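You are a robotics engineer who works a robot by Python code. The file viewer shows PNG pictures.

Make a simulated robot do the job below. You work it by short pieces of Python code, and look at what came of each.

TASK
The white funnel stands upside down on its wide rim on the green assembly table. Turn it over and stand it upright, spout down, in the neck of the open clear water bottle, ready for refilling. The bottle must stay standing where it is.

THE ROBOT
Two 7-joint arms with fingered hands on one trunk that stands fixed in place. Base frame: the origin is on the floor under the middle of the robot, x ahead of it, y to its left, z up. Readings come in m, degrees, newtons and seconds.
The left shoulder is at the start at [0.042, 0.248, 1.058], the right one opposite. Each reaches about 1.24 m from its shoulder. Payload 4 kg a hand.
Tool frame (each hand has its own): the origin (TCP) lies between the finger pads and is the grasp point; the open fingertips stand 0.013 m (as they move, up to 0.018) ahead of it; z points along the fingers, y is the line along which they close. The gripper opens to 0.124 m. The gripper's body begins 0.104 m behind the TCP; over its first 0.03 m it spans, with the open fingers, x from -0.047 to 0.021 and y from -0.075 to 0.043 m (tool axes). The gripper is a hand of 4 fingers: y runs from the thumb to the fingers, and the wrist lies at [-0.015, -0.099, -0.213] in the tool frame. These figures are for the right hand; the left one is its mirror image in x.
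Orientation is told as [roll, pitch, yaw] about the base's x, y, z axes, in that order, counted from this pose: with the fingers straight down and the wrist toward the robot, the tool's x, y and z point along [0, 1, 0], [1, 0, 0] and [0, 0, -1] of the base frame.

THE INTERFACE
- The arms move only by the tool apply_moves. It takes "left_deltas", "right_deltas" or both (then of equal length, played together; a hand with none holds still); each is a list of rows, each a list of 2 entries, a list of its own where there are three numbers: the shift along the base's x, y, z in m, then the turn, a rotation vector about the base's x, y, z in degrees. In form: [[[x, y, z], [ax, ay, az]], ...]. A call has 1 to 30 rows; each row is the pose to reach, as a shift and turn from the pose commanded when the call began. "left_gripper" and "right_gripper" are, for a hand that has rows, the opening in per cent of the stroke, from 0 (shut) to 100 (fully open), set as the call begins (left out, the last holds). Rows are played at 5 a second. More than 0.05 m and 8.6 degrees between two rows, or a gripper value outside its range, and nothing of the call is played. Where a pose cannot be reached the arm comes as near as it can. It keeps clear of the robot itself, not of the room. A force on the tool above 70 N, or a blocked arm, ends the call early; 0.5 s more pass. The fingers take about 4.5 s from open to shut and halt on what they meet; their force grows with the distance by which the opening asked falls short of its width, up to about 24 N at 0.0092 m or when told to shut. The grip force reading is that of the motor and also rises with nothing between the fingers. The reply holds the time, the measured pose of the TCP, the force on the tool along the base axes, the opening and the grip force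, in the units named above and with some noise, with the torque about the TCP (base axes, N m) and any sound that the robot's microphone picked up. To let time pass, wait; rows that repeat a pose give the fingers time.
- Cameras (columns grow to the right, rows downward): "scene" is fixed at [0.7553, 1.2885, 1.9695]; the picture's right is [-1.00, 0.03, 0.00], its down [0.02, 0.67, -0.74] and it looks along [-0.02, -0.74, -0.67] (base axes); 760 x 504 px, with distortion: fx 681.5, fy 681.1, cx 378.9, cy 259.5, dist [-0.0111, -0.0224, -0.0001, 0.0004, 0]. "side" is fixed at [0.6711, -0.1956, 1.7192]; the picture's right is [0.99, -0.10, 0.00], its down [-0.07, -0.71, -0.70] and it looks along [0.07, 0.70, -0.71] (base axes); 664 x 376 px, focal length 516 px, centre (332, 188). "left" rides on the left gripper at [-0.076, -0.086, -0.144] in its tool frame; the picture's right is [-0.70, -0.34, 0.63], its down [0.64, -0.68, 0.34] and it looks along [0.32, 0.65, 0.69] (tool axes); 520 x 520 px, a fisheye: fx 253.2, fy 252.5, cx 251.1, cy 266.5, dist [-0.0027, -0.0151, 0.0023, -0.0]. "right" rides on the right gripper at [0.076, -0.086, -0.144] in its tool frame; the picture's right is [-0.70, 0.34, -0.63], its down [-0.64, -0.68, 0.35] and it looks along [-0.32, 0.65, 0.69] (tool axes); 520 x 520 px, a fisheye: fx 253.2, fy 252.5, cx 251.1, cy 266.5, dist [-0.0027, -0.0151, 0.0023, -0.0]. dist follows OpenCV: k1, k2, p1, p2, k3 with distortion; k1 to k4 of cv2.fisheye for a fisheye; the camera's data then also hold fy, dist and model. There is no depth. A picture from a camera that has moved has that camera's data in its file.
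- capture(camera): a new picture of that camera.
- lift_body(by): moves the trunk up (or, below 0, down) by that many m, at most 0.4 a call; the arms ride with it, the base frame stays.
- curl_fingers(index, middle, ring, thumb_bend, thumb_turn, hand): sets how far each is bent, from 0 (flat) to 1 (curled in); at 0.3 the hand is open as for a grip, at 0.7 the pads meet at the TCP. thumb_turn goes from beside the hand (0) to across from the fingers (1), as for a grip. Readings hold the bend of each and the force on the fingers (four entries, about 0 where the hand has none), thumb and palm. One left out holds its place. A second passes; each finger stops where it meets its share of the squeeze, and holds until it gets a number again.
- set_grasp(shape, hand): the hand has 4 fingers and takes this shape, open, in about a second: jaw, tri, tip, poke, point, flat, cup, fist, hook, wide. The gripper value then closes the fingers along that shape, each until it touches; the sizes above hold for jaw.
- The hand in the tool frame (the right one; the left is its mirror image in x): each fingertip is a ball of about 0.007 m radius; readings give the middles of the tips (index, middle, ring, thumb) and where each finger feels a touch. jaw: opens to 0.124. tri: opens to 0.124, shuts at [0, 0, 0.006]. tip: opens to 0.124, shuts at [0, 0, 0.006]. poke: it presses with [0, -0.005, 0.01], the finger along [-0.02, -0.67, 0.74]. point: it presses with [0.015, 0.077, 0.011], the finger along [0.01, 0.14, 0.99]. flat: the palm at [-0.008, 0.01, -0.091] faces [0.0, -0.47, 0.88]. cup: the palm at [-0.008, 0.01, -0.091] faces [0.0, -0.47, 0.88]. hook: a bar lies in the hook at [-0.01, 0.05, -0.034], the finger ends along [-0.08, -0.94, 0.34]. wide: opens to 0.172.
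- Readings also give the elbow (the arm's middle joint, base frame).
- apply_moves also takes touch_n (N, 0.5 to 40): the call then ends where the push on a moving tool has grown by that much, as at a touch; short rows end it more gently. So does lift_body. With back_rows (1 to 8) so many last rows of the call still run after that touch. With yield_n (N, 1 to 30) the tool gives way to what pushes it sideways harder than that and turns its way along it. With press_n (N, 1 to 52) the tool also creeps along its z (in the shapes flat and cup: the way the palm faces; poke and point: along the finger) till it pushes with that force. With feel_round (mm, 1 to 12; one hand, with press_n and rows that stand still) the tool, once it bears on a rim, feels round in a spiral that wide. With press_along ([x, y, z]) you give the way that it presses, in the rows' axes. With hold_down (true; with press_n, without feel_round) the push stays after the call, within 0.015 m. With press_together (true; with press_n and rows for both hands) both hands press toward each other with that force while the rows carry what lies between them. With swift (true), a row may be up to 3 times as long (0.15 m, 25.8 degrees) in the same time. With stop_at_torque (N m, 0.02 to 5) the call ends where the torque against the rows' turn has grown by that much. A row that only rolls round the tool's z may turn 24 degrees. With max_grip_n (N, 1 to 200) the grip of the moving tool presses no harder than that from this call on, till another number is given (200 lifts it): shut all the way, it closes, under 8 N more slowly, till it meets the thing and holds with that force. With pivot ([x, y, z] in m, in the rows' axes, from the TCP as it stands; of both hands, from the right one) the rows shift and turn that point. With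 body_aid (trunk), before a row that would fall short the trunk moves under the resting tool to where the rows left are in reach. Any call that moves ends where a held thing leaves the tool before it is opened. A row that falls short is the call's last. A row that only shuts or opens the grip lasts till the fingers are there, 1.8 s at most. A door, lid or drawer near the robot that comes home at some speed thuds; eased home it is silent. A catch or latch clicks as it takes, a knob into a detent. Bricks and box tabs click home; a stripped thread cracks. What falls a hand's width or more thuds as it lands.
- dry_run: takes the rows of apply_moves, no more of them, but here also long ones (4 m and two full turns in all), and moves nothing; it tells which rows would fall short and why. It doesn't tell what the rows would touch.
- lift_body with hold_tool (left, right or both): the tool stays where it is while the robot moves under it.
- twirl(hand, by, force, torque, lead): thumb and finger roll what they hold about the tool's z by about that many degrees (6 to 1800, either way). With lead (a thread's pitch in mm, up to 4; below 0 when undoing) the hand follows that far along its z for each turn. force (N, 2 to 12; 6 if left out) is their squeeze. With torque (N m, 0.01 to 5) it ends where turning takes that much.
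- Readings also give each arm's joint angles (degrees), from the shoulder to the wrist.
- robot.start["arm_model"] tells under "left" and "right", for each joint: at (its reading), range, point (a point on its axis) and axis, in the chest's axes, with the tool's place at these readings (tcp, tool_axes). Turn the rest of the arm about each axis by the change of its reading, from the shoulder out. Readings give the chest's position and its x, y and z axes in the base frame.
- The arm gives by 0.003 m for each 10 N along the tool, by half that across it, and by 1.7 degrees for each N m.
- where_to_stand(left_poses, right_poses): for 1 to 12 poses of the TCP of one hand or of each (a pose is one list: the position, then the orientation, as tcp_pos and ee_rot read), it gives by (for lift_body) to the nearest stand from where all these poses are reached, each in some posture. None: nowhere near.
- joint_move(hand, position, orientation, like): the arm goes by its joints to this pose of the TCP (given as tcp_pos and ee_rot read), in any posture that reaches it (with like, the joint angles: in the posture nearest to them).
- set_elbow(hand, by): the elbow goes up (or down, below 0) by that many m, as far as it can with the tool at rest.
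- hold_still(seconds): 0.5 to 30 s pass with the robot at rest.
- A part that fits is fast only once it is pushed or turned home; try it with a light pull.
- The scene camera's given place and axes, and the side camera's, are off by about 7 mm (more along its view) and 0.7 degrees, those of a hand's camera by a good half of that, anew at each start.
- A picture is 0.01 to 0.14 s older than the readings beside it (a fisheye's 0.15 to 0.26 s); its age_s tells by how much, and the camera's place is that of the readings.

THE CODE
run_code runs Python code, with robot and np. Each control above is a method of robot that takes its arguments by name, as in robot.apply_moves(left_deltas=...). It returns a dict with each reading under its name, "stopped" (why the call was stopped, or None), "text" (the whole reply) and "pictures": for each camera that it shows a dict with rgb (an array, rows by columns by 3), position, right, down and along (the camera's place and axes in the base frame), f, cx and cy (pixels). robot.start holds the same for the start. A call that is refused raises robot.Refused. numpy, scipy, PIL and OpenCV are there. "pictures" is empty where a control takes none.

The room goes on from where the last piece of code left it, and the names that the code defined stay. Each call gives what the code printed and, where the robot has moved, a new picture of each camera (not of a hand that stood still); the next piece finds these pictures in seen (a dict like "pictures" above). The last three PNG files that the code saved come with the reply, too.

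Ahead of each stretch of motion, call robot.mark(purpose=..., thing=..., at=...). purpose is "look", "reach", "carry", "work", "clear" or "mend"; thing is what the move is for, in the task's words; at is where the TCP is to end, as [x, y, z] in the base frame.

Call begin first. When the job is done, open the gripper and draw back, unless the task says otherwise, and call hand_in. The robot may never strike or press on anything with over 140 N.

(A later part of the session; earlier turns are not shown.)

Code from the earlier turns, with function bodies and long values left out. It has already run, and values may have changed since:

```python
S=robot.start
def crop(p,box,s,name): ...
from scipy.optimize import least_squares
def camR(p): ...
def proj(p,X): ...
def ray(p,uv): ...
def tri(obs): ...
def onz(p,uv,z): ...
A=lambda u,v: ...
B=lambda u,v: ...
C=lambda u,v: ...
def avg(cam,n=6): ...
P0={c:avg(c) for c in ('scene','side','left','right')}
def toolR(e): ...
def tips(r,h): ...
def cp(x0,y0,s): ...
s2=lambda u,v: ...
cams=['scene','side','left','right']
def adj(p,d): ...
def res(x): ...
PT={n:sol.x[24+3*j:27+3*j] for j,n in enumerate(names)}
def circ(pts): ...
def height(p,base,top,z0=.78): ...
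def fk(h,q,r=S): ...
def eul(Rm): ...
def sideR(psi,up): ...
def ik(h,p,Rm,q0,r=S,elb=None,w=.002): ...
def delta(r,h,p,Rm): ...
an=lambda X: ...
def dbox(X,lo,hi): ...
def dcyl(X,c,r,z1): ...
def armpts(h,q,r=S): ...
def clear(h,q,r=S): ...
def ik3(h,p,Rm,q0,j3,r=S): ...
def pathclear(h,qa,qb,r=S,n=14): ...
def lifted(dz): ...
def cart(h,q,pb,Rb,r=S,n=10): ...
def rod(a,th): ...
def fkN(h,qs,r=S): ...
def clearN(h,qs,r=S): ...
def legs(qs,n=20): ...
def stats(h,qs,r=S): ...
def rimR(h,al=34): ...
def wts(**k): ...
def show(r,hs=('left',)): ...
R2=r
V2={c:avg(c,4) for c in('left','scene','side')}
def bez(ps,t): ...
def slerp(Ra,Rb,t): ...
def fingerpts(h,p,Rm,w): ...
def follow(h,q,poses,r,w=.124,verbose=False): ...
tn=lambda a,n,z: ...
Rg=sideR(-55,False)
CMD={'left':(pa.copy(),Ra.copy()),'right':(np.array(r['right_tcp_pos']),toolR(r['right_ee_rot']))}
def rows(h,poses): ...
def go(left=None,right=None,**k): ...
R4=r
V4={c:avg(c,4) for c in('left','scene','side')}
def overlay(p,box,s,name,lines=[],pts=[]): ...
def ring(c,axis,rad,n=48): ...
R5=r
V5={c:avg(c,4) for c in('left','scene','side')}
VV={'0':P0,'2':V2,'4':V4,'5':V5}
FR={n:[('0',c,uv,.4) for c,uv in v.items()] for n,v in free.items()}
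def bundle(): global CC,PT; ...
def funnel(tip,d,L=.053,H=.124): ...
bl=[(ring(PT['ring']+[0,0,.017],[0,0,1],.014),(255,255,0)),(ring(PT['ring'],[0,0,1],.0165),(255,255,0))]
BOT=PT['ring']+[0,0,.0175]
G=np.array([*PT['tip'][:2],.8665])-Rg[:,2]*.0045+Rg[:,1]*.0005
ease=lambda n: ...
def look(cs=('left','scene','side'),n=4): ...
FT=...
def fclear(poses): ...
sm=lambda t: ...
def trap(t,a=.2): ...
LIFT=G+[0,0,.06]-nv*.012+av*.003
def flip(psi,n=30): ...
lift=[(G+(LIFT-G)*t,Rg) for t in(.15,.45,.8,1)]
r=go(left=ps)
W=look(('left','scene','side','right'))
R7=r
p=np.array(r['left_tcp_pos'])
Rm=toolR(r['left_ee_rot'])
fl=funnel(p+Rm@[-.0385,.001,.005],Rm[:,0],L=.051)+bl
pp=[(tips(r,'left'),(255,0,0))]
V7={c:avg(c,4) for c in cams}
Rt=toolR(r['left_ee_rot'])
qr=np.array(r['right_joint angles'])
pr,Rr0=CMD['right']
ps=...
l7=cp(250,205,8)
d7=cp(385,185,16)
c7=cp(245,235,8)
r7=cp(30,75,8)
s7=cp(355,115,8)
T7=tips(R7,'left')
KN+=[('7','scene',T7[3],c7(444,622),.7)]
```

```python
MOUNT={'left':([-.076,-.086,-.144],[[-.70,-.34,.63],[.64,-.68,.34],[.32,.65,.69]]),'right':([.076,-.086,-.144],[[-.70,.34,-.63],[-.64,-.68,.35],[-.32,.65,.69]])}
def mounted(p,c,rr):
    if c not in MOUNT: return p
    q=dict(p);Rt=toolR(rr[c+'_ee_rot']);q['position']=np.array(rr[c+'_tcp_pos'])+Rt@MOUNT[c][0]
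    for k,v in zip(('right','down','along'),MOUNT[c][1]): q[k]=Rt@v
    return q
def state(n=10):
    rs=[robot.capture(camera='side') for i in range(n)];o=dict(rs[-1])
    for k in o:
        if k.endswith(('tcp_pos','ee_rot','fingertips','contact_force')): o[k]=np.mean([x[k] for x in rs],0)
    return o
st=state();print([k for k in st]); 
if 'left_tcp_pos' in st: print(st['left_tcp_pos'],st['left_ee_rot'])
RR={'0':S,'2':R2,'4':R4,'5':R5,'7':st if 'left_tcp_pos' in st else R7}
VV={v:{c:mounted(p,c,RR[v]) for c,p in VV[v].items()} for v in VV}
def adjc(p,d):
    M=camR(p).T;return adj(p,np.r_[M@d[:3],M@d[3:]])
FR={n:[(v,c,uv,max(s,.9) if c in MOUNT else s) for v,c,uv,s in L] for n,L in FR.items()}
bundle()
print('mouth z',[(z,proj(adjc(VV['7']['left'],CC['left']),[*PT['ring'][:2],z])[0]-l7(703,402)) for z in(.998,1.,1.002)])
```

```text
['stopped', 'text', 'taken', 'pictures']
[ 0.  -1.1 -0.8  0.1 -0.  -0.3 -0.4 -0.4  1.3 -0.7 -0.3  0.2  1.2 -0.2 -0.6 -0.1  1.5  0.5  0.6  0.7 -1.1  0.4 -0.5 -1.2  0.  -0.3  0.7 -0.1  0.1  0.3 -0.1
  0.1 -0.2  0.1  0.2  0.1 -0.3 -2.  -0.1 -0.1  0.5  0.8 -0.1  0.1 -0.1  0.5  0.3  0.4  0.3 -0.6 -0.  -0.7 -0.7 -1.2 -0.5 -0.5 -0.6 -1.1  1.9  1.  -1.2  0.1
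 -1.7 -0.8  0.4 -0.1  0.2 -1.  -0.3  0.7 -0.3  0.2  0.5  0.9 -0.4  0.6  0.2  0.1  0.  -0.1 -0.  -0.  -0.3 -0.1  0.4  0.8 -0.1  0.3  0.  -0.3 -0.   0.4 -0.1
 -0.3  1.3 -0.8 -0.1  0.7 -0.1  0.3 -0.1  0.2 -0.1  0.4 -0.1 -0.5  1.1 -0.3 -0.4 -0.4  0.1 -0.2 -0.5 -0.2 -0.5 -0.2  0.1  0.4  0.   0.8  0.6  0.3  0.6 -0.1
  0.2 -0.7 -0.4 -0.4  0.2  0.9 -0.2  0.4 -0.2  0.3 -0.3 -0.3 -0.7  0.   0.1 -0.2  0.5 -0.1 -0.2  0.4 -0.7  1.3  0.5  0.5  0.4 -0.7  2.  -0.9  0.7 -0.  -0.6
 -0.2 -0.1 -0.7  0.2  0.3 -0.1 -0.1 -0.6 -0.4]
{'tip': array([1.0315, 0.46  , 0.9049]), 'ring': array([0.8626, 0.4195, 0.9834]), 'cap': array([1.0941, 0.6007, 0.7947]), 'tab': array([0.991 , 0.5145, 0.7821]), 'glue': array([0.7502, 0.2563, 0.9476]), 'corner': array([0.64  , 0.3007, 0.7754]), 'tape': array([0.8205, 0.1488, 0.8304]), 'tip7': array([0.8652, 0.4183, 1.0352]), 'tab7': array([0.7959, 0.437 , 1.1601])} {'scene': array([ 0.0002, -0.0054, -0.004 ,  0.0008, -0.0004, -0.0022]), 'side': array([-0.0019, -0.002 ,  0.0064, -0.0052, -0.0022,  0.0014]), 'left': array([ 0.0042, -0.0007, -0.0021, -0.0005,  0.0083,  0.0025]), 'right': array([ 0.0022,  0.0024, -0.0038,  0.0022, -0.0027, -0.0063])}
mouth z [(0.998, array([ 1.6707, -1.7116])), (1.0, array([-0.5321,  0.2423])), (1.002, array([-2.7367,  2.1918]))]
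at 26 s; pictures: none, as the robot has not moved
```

```python
BOT=np.array([*PT['ring'][:2],.9997])
bl=[(ring(BOT,[0,0,1],.0137),(255,255,0)),(ring(PT['ring'],[0,0,1],.0165),(255,255,0))]
pl,Rl=CMD['left'];dxy=np.r_[BOT[:2]-PT['tip7'][:2],0]
INS=pl+dxy+[0,0,1.0205-R7['left_tcp_pos'][2]]
N=18
pl_=[(pl+dxy*sm((i+1)/4)+[0,0,(INS[2]-pl[2])*sm((i+1)/13)],Rl) for i in range(N)]
hd=57;d=np.array([np.cos(np.radians(hd)),np.sin(np.radians(hd)),0]);Rr=rimR(hd,34)
GR=np.array([*BOT[:2],1.093])-d*.0485-Rr[:,2]*.005;PR=GR-Rr[:,2]*.045
pr_=[(bez([pr,PR-Rr[:,2]*.1,PR],trap(t)),slerp(Rr0,Rr,trap(t))) for t in np.linspace(0,1,N+1)[1:]]
gap=[np.linalg.norm((a[0]+FT@a[1].T)[:,None]-fingerpts('right',*b,max(.035,.124-.0055*i))[None],axis=2).min() for i,(a,b) in enumerate(zip(pl_,pr_))];print(np.round(gap,3))
t=robot.dry_run(left_deltas=rows('left',pl_),right_deltas=rows('right',pr_))['text'];print(t)
assert 'every row is in reach' in t and min(gap)>.02
robot.mark(purpose='carry',thing='white funnel',at=INS.tolist())
r=robot.set_grasp(shape='tri',hand='right')
r=go(left=pl_,right=pr_,right_gripper=28);show(r,('left','right'))
def look(rr,cs=cams,n=4): return {c:adjc(mounted(avg(c,n),c,rr),CC[c]) for c in cs}
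W=look(r);R8=r;W8=W
FTIP=(PT['tip7']-R7['left_tcp_pos'])@toolR(R7['left_ee_rot'])
p=np.array(r['left_tcp_pos']);Rm=toolR(r['left_ee_rot'])
fl=funnel(p+Rm@FTIP,Rm[:,0],L=.051)+bl;pp=[(tips(r,'left'),(255,0,0)),(tips(r,'right'),(0,255,0))]
overlay(W['left'],(110,220,410,470),4,'a.png',fl,pp)
overlay(W['right'],(100,220,340,460),4,'b.png',fl,pp)
overlay(W['side'],(335,135,465,265),8,'c.png',fl,pp)
```

```text
[0.355 0.338 0.31  0.274 0.239 0.208 0.18  0.156 0.136 0.118 0.103 0.089 0.075 0.063 0.051 0.043 0.038 0.036]
every row is in reach
left fingertips at the last pose, as now bent (base frame): [[0.856, 0.407, 1.013], [0.856, 0.406, 1.03], [0.783, 0.455, 1.046], [0.868, 0.433, 1.022]]
right fingertips at the last pose, as now bent (base frame): [[0.845, 0.409, 1.171], [0.859, 0.4, 1.171], [0.873, 0.389, 1.175], [0.788, 0.307, 1.096]]
t 32.2 stopped None
  left_tcp_pos [0.8551, 0.4209, 1.0216]
  left_ee_rot [90.0, 0.2, -110.4]
  left_contact_force [-0.5, -0.1, -0.3]
  left_wrist_torque [0.01, 0.02, 0.01]
  left_gripper_width 0.0148
  left_grasp_force 11.9
  left_shape tri
  left_bend [0.65, 0.65, 1.0, 0.65, 1.0]
  left_finger forces [4.9, 5.0, 0.0, 0.0, 10.2, 0.1]
  left_fingertips [[-0.0087, 0.0139, 0.0051], [0.0097, 0.0157, 0.0054], [0.0236, -0.0058, -0.0794], [-0.0002, -0.0146, 0.0065]]
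  left_touch [[-0.0079, 0.0089, 0.0063], [0.0096, 0.0105, 0.0061], None, [0.0002, -0.0079, 0.0038]]
  left_joint angles [34.4, 26.4, 11.8, 91.2, 97.0, -74.1, -142.0]
  left_elbow [0.2909, 0.4879, 0.7892]
  left joints allow a turn about the tool's z of [240.0, -120.0]
  right_tcp_pos [0.8197, 0.3549, 1.1359]
  right_ee_rot [0.3, -34.1, 56.9]
  right_contact_force [0.1, -0.1, -0.6]
  right_wrist_torque [0.01, 0.01, 0.0]
  right_gripper_width 0.0338
  right_grasp_force 0.0
  right_shape tri
  right_bend [0.59, 0.59, 0.95, 0.59, 1.0]
  right_finger forces [0.1, 0.1, 0.0, 0.1, 0.0, 0.1]
  right_fingertips [[0.0073, 0.024, 0.0051], [-0.0088, 0.0243, 0.0047], [-0.024, -0.0098, -0.067], [-0.0001, -0.0247, 0.0065]]
  right_joint angles [99.9, 6.8, -87.4, 79.3, -117.9, 27.9, -144.4]
  right_elbow [0.5403, -0.2721, 1.2237]
  right joints allow a turn about the tool's z of [360.0, 0.0]
  trunk travel left (down, up) [-0.322, 0.156]
  chest position [-0.0117, 0.0038, 1.1631]
  chest axes [[0.9978, -0.0002, -0.0657], [0.0, 1.0, -0.0033], [0.0657, 0.0033, 0.9978]]
at 32 s; pictures: scene, right, left, side, a.png, b.png, c.png
```

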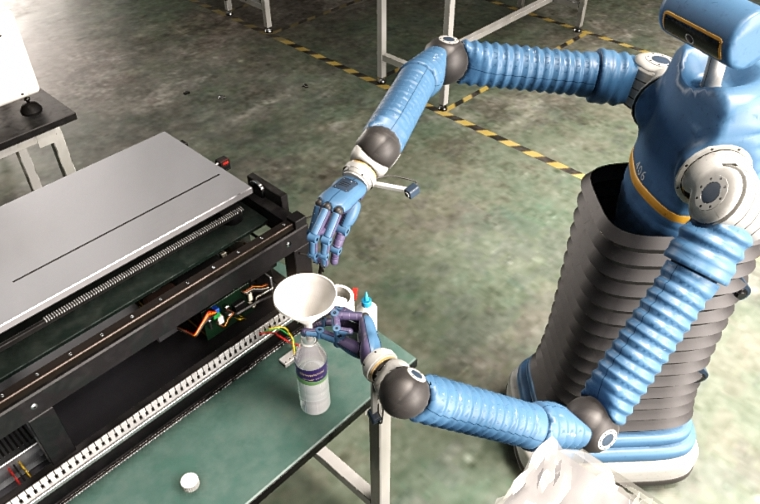

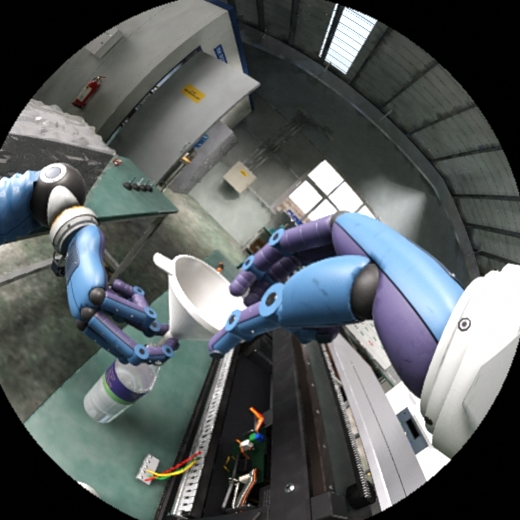

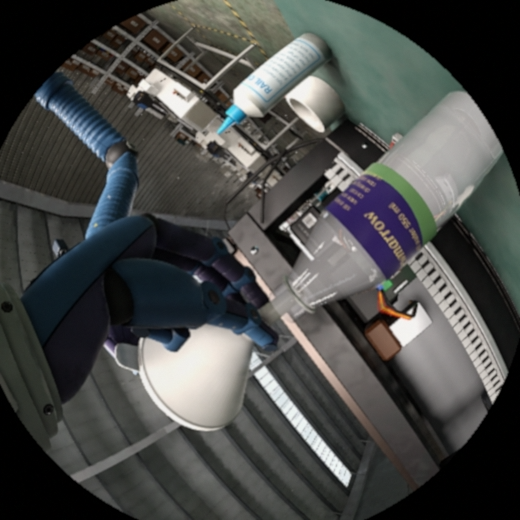

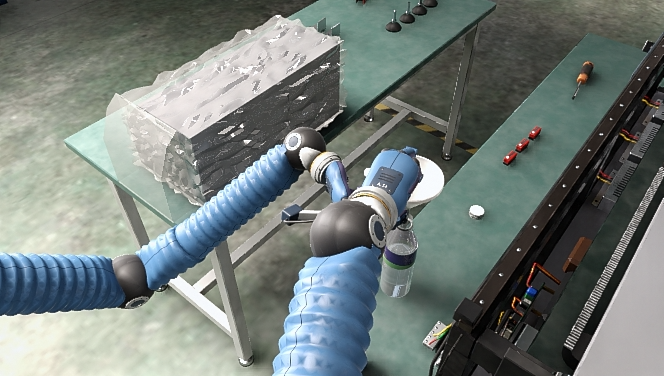

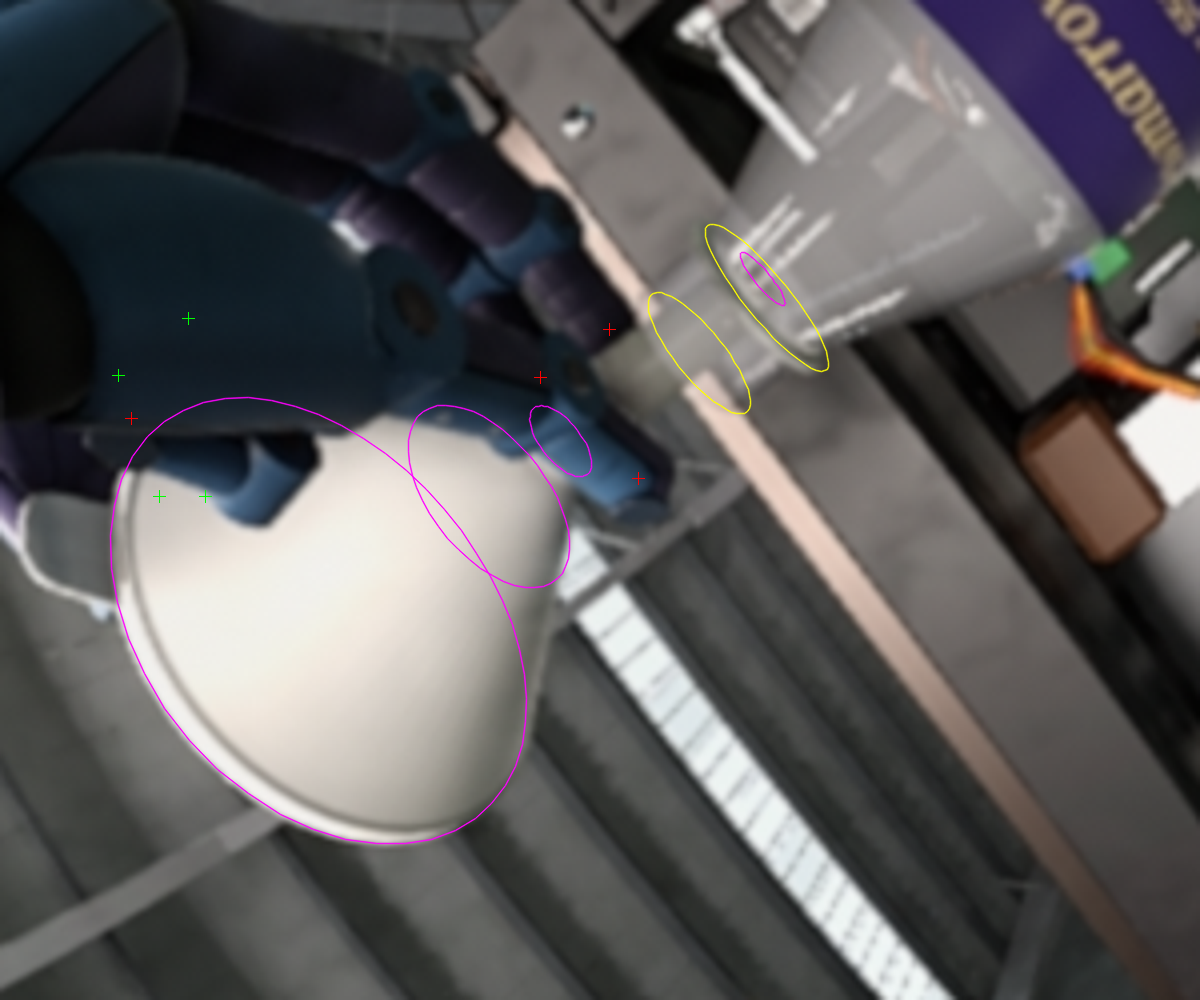

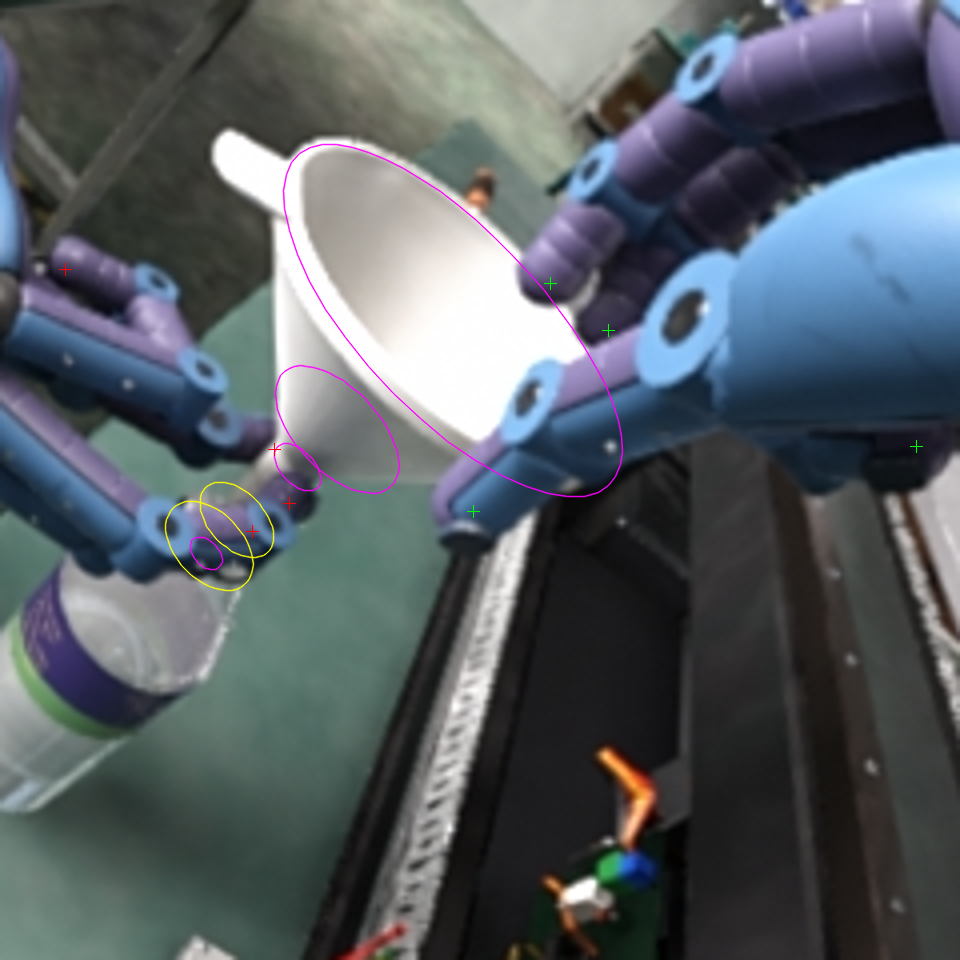

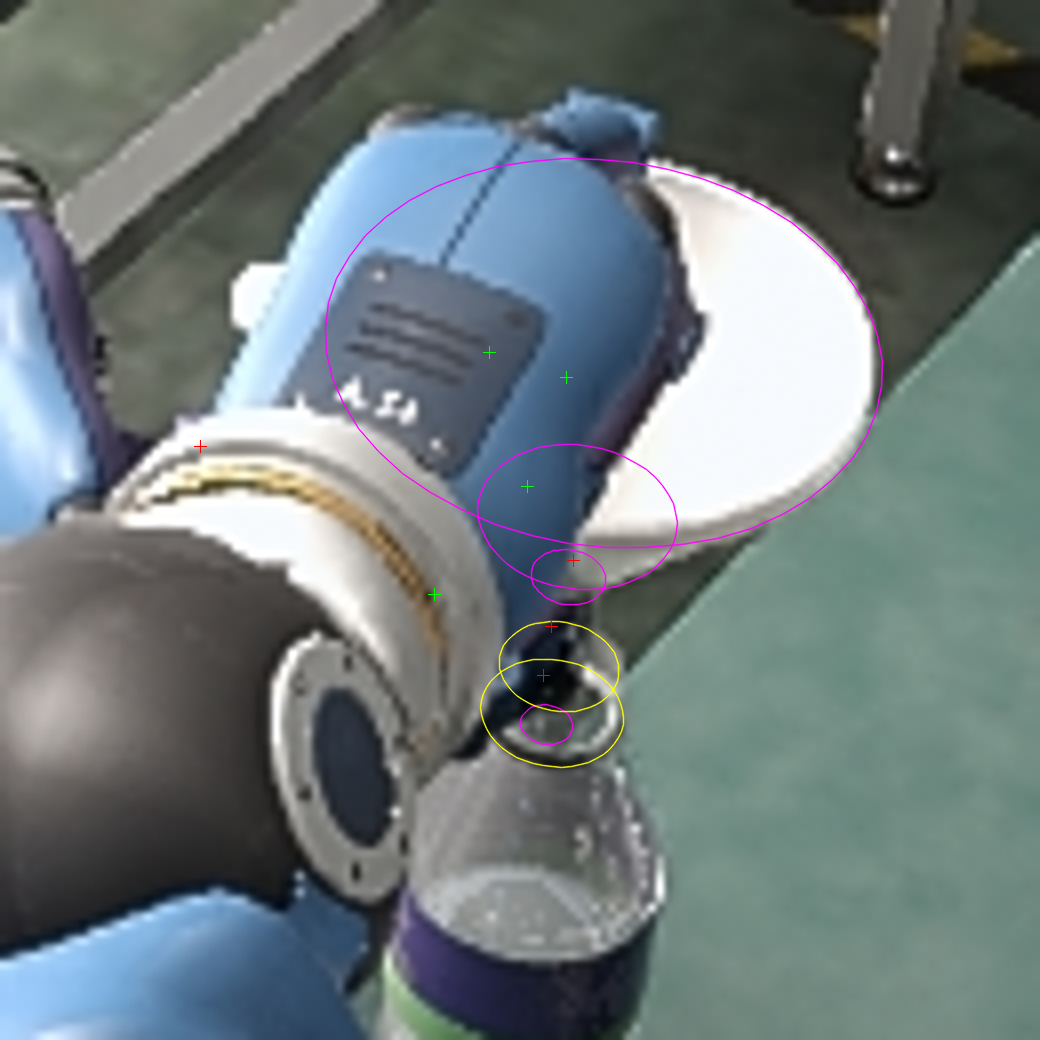

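```python
VV['8']={c:mounted(avg(c,4),c,r) for c in cams};RR['8']=r
r8=cp(100,220,4);l8=cp(110,220,4);s8=cp(335,135,8)
T8=tips(r,'right');T8l=tips(r,'left')
KN+=[('8','right',T8[0],r8(549,272),.8),('8','right',T8[3],r8(470,508),1.3),('8','right',T8l[2],r8(72,258),1.5)]
FR['tab8']=[('8','right',r8(240,160),1.5),('8','left',l8(60,545),2),('8','side',s8(271,296),.8)];PT['tab8']=PT['tab7']-[0,0,.054]
FR['ring']+=[('8','left',l8(768,296),1)]
bundle()
rimobs=[('7','side',s7,[(460,119),(300,152),(620,151),(740,238),(773,330),(720,445),(230,400)]),
('7','scene',c7,[(470,128),(300,175),(181,320),(225,430),(640,170),(720,280)]),
('8','right',r8,[(330,137),(420,168),(490,225),(275,230)]),
('8','left',l8,[(112,520),(130,650),(200,760),(300,830),(390,847),(470,825),(522,760)]),
('8','side',s8,[(700,172),(820,250),(879,370),(840,470),(760,530)])]
coneobs=[('7','side',s7,[(520,555),(590,520),(330,493),(290,458)]),('7','scene',c7,[(330,500),(390,526)]),
('8','right',r8,[(275,290),(276,350),(277,410),(350,482),(400,484),(440,483)]),
('8','left',l8,[(570,520),(562,565),(555,610),(543,680)])]
def raypts(v,c,uv):
    o,dd=ray(adjc(VV[v][c],CC[c]),uv);p=np.array(RR[v]['left_tcp_pos']);Rm=toolR(RR[v]['left_ee_rot'])
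    s0=(p+[0,0,.06]-o)@dd;return (o+np.outer(s0+np.linspace(-.1,.1,801),dd)-p)@Rm
RP=[raypts(v,c,f(*u)) for v,c,f,L in rimobs for u in L];CP=[raypts(v,c,f(*u)) for v,c,f,L in coneobs for u in L]
def fres(x):
    c=x[:3];a=np.array([1,x[3],x[4]]);a/=np.linalg.norm(a);o=[]
    def rz(X): h=(X-c)@a;return np.linalg.norm(X-c-np.outer(h,a),axis=1),h
    for X in RP:
        rr,h=rz(X);dx=rr-(x[5]-.0015);dz=np.abs(h+x[6]/2)-(x[6]/2-.0015)
        o.append((np.hypot(np.maximum(dx,0),np.maximum(dz,0))+np.minimum(np.maximum(dx,dz),0)-.0015).min())
    for X in CP:
        rr,h=rz(X);m=h<.005;o.append(((rr-(x[7]+h*np.tan(x[8])))*np.cos(x[8]))[m].min())
    o+=list(np.cross(FTIP-c,a))
    return np.array(o)*1000
FTIP=(PT['tip7']-R7['left_tcp_pos'])@toolR(R7['left_ee_rot'])
s=least_squares(fres,[.086,.001,.005,0,0,.058,.006,.057,.6],x_scale=.01,loss='soft_l1');FX=s.x
print(FX,np.degrees(FX[8]),s.fun.round(1),FTIP)
p=np.array(r['left_tcp_pos']);Rm=toolR(r['left_ee_rot']);RC=p+Rm@FX[:3];AX=Rm@np.array([1,FX[3],FX[4]]);print(RC,AX,p+Rm@FTIP,PT['ring'])
```

```text
[ 0.  -1.1 -0.8  0.1 -0.  -0.3 -0.4 -0.4  1.3 -0.7 -0.3  0.2  1.2 -0.2 -0.7 -0.1  1.5  0.5  0.7  1.1 -1.1  0.6 -0.5 -1.   0.  -0.3  0.7 -0.1  0.1  0.3 -0.1
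  0.1 -0.2  0.   0.2  0.1 -0.4 -2.1 -0.  -0.1  0.5  0.8 -0.2 -0.6 -0.2 -0.1  0.2 -0.2  0.1 -1.5 -0.  -0.7 -0.7 -1.2 -0.5 -0.5 -0.6 -1.2  2.   1.  -1.2  0.1
 -1.7 -0.9  0.4 -0.1  0.3 -1.1 -0.3  0.6 -0.3  0.1  0.5  0.9 -0.3  0.6  0.2  0.1 -0.  -0.1 -0.  -0.  -0.3 -0.1  0.3  0.8  0.   1.7  0.4 -0.6 -1.2  1.2 -0.1
  0.2  0.1 -0.3 -0.   0.4 -0.1 -0.3  1.3 -0.8 -0.1  0.6 -0.1  0.3 -0.1  0.2 -0.1  0.4 -0.  -0.6  1.  -0.3 -0.4 -0.3  0.  -0.2  0.  -0.1 -0.5 -0.2 -0.5 -0.2
  0.1  0.5  0.1  0.8  0.6  0.3  0.6 -0.1  0.2 -0.8 -0.3 -0.4  0.3  0.9 -0.1  0.2 -0.2  0.4 -0.4 -0.3 -0.7  0.1  0.1 -0.2  0.4 -0.1 -0.2  0.4 -0.6  1.1  0.5
  0.5  0.5 -0.7  2.1 -1.   0.7 -0.1 -0.6 -0.3 -0.2 -0.7  0.1  0.3 -0.1 -0.1 -0.5 -0.5  0.1  0.1 -0.4  0.4 -0.   0.4]
{'tip': array([1.0314, 0.46  , 0.9049]), 'ring': array([0.8626, 0.4195, 0.9834]), 'cap': array([1.0941, 0.6007, 0.7947]), 'tab': array([0.991 , 0.5145, 0.7821]), 'glue': array([0.7501, 0.2561, 0.9475]), 'corner': array([0.64  , 0.3007, 0.7754]), 'tape': array([0.8205, 0.1484, 0.8301]), 'tip7': array([0.8652, 0.4183, 1.0352]), 'tab7': array([0.7958, 0.437 , 1.16  ]), 'tab8': array([0.7934, 0.4373, 1.1062])} {'scene': array([ 0.0001, -0.0053, -0.0041,  0.0008, -0.0003, -0.0022]), 'side': array([-0.0019, -0.0019,  0.0065, -0.0051, -0.0022,  0.0014]), 'left': array([ 0.0042, -0.0008, -0.0024, -0.0007,  0.0083,  0.0026]), 'right': array([ 0.0025,  0.0037, -0.004 ,  0.0031, -0.003 , -0.0054])}
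[ 0.0869  0.001   0.0056 -0.0072 -0.0092  0.058   0.0062  0.0615  0.6364] 36.46454562613515 [ 0.2  0.3  0.1 -0.1 -0.5 -1.  -0.1 -0.  -1.5  0.1 -0.7  0.9  1.3 -0.4  0.4 -0.3  0.1 -0.8 -0.4  0.1  0.3  0.   0.2 -0.   0.2 -1.   0.6  0.6  1.2  0.2 -0.2
  0.4  0.2  0.4 -0.1 -0.6 -0.5 -0.2  0.1 -0.1 -0.9 -0.1  0.   0.4  0.9 -0.   0.1 -0.1] [-0.0392  0.002   0.0068]
[0.8599 0.4178 1.1085] [-0.0074  0.0067  1.    ] [0.8609 0.4168 0.9824] [0.8626 0.4195 0.9834]
at 32 s; pictures: none, as the robot has not moved
```

```python
off=CMD['right'][0]-r['right_tcp_pos'];print(off)
Rr2=rimR(hd,35)
CPT=RC+[0,0,-.017]-d*.0475;GR=CPT-Rr2[:,2]*.005
pa,Ra=CMD['right']
ps=[(pa+(GR+off*.7-pa)*t,slerp(Ra,Rr2,t)) for t in ease(7)]
t=robot.dry_run(right_deltas=rows('right',ps))['text'];print(t);assert 'every row is in reach' in t
robot.mark(purpose='reach',thing='rim of the white funnel',at=GR.tolist())
r=go(right=ps,right_gripper=18);show(r,('left','right'));print(GR,(CPT-r['right_tcp_pos'])@toolR(r['right_ee_rot']))
W=look(r)
def fun2(rc,ax):
    col=(255,0,255);return [(ring(rc,ax,.058),col),(ring(rc-ax*.017,ax,.0489),col),(ring(rc-ax*.0717,ax,.0085),col),(ring(rc-ax*.126,ax,.006),col)]
fl=fun2(RC,AX)+bl;pp=[(tips(r,'left'),(255,0,0)),(tips(r,'right'),(0,255,0))]
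overlay(W['right'],(100,220,340,460),4,'a.png',fl,pp)
overlay(W['scene'],(255,240,375,360),8,'b.png',fl,pp)
```

```text
[ 0.0012  0.0005 -0.0014]
every row is in reach
right fingertips at the last pose, as now bent (base frame): [[0.837, 0.398, 1.106], [0.851, 0.389, 1.106], [0.827, 0.322, 1.145], [0.823, 0.361, 1.076]]
t 33.9 stopped None
  left_tcp_pos [0.8553, 0.4209, 1.022]
  left_ee_rot [90.0, 0.2, -110.4]
  left_contact_force [1.3, 0.6, 0.1]
  left_wrist_torque [-0.01, 0.01, -0.05]
  left_gripper_width 0.0148
  left_grasp_force 11.8
  left_shape tri
  left_bend [0.65, 0.65, 1.0, 0.65, 1.0]
  left_finger forces [5.0, 5.0, 0.1, 0.0, 10.3, 0.0]
  left_fingertips [[-0.0087, 0.0139, 0.0051], [0.0097, 0.0157, 0.0054], [0.0236, -0.0058, -0.0794], [-0.0002, -0.0146, 0.0065]]
  left_touch [[-0.0082, 0.0103, 0.0056], [0.0087, 0.0104, 0.0063], None, [0.0005, -0.0076, 0.0028]]
  left_joint angles [34.5, 26.4, 11.7, 91.2, 97.0, -74.0, -142.0]
  left_elbow [0.2927, 0.4836, 0.7858]
  right_tcp_pos [0.8313, 0.3752, 1.0956]
  right_ee_rot [0.0, -35.1, 57.0]
  right_contact_force [0.3, 0.0, -1.1]
  right_wrist_torque [0.02, 0.04, -0.02]
  right_gripper_width 0.0223
  right_grasp_force 0.1
  right_shape tri
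  right_bend [0.63, 0.63, 0.95, 0.63, 1.0]
  right_finger forces [0.1, 0.0, 0.0, 0.1, 0.0, 0.0]
  right_fingertips [[0.0086, 0.0175, 0.0051], [-0.0087, 0.0177, 0.0047], [-0.0245, -0.0111, -0.0663], [-0.0002, -0.0181, 0.0068]]
  right_joint angles [96.6, 4.5, -87.9, 76.2, -122.2, 25.3, -143.6]
  right_elbow [0.5448, -0.2505, 1.1931]
  right joints allow a turn about the tool's z of [170.0, 0.0]
  trunk travel left (down, up) [-0.322, 0.156]
  chest position [-0.0116, 0.0041, 1.1631]
  chest axes [[0.9978, -0.0002, -0.0658], [0.0, 1.0, -0.0035], [0.0658, 0.0035, 0.9978]]
[0.8325 0.3755 1.0956] [-0.0008  0.0007  0.0055]
at 34 s; pictures: scene, right, side, a.png, b.png
```

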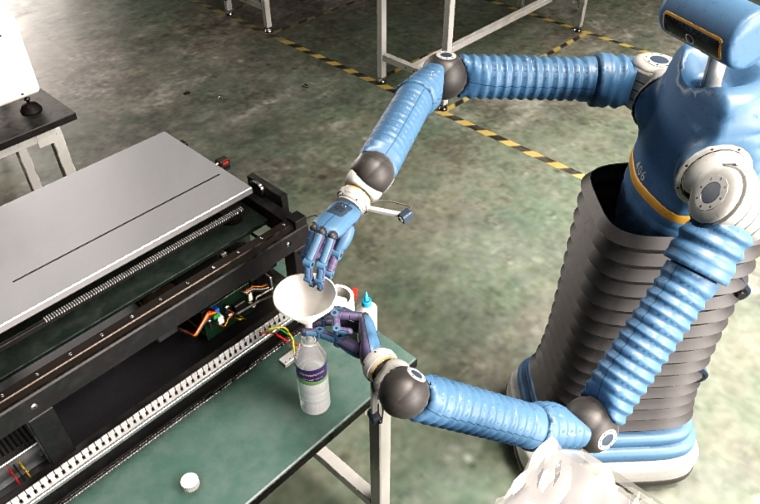

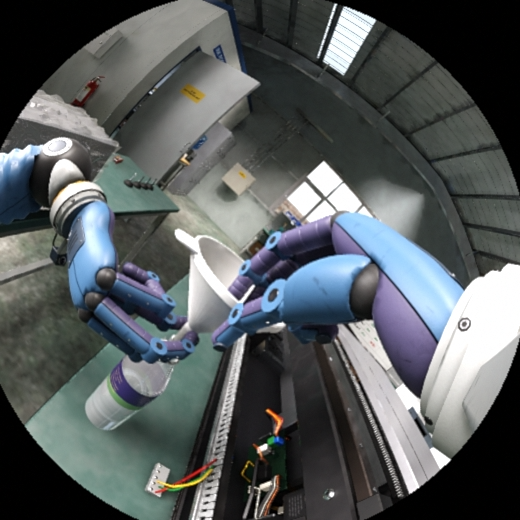

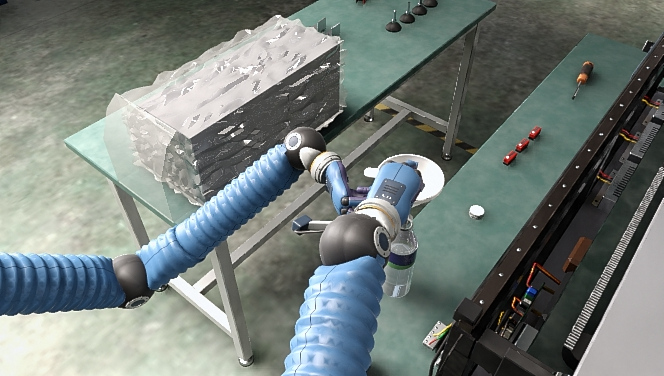

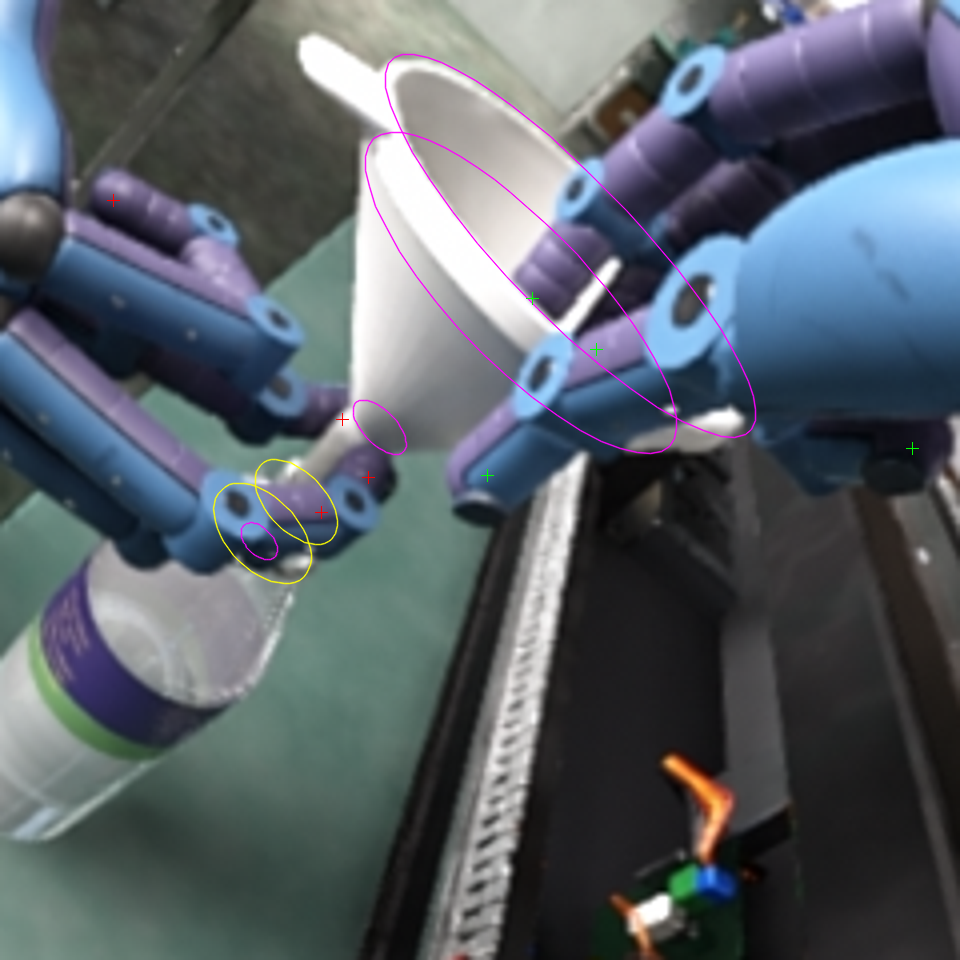

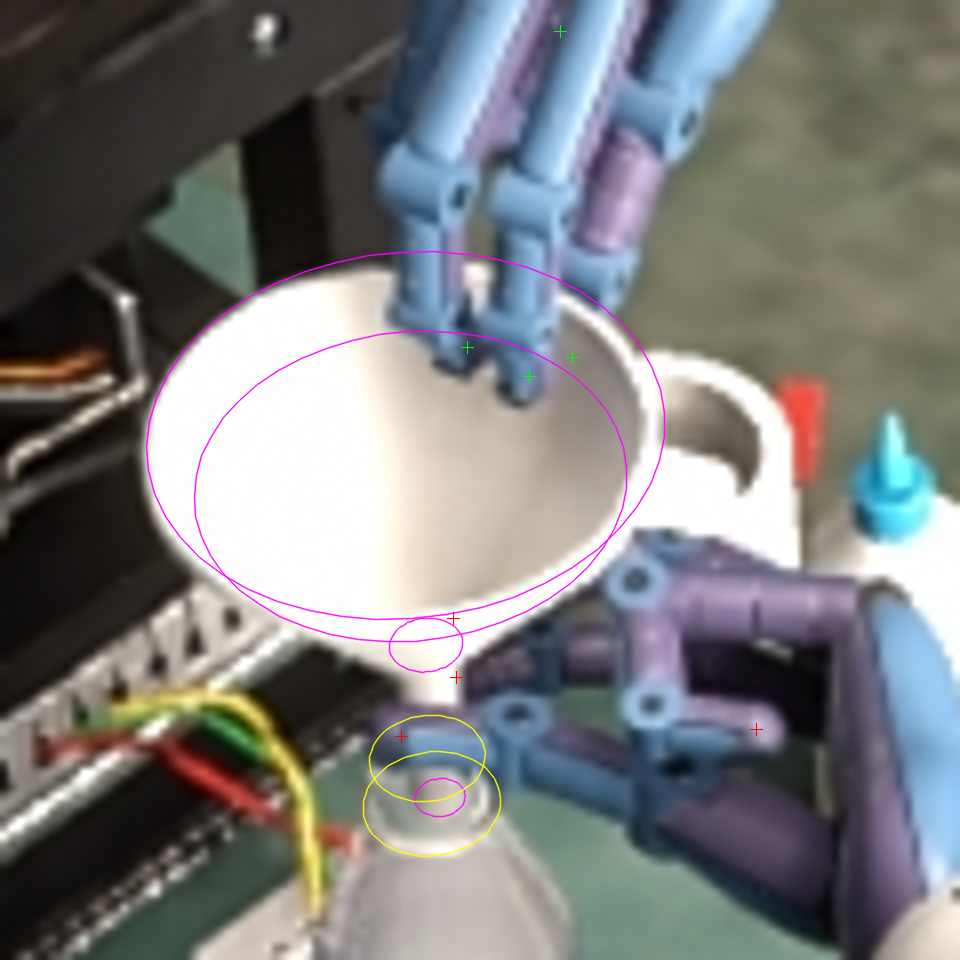

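```python
W9=W;R9=r
r=go(right=[CMD['right']],right_gripper=0,max_grip_n=7);show(r,('left','right'))
W=look(r);pp=[(tips(r,'left'),(255,0,0)),(tips(r,'right'),(0,255,0))]
overlay(W['right'],(100,220,340,460),4,'a.png',fl,pp)
overlay(W['scene'],(255,240,375,360),8,'b.png',fl,pp)
overlay(W['left'],(110,220,410,470),4,'c.png',fl,pp)
```

```text
t 35.4 stopped None
  left_tcp_pos [0.8554, 0.4209, 1.0219]
  left_ee_rot [90.0, 0.2, -110.4]
  left_contact_force [-0.3, -0.7, -0.4]
  left_mean force [-0.22, 0.04, -0.35]
  left_wrist_torque [0.0, 0.03, -0.02]
  left_gripper_width 0.0148
  left_grasp_force 11.9
  left_shape tri
  left_bend [0.65, 0.65, 1.0, 0.65, 1.0]
  left_finger forces [5.9, 4.4, 0.0, 0.0, 10.1, 0.0]
  left_fingertips [[-0.0089, 0.0148, 0.0057], [0.0097, 0.0157, 0.0054], [0.0236, -0.0058, -0.0794], [-0.0002, -0.0146, 0.0065]]
  left_touch [[-0.008, 0.0106, 0.0064], [0.009, 0.0095, 0.006], None, [-0.0001, -0.0066, 0.0031]]
  left_joint angles [34.5, 26.4, 11.7, 91.2, 97.0, -74.1, -142.0]
  left_elbow [0.2927, 0.4836, 0.7858]
  right_tcp_pos [0.8314, 0.3751, 1.0957]
  right_ee_rot [0.0, -35.2, 57.0]
  right_contact_force [0.5, 0.5, -0.5]
  right_mean force [0.02, 0.01, 0.02]
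  right_wrist_torque [0.05, -0.05, 0.04]
  right_gripper_width 0.0046
  right_grasp_force 6.6
  right_shape tri
  right_bend [0.68, 0.68, 0.98, 0.72, 1.0]
  right_finger forces [3.5, 3.4, 0.1, 0.0, 6.4, 0.0]
  right_fingertips [[0.0089, 0.0104, 0.0049], [-0.0092, 0.0099, 0.0053], [-0.0232, -0.0088, -0.0736], [-0.0003, -0.007, 0.0072]]
  right_touch [[0.0093, 0.0041, 0.0046], [-0.0097, 0.0051, 0.0049], None, [0.0019, 0.0018, -0.0056]]
  right_joint angles [96.5, 4.5, -87.8, 76.2, -122.4, 25.2, -143.5]
  right_elbow [0.5437, -0.2534, 1.1936]
  right joints allow a turn about the tool's z of [170.0, 0.0]
  trunk travel left (down, up) [-0.322, 0.156]
  chest position [-0.0116, 0.004, 1.1631]
  chest axes [[0.9978, -0.0002, -0.0658], [0.0, 1.0, -0.0035], [0.0658, 0.0035, 0.9978]]
at 35 s; pictures: scene, right, side, a.png, b.png, c.png
```

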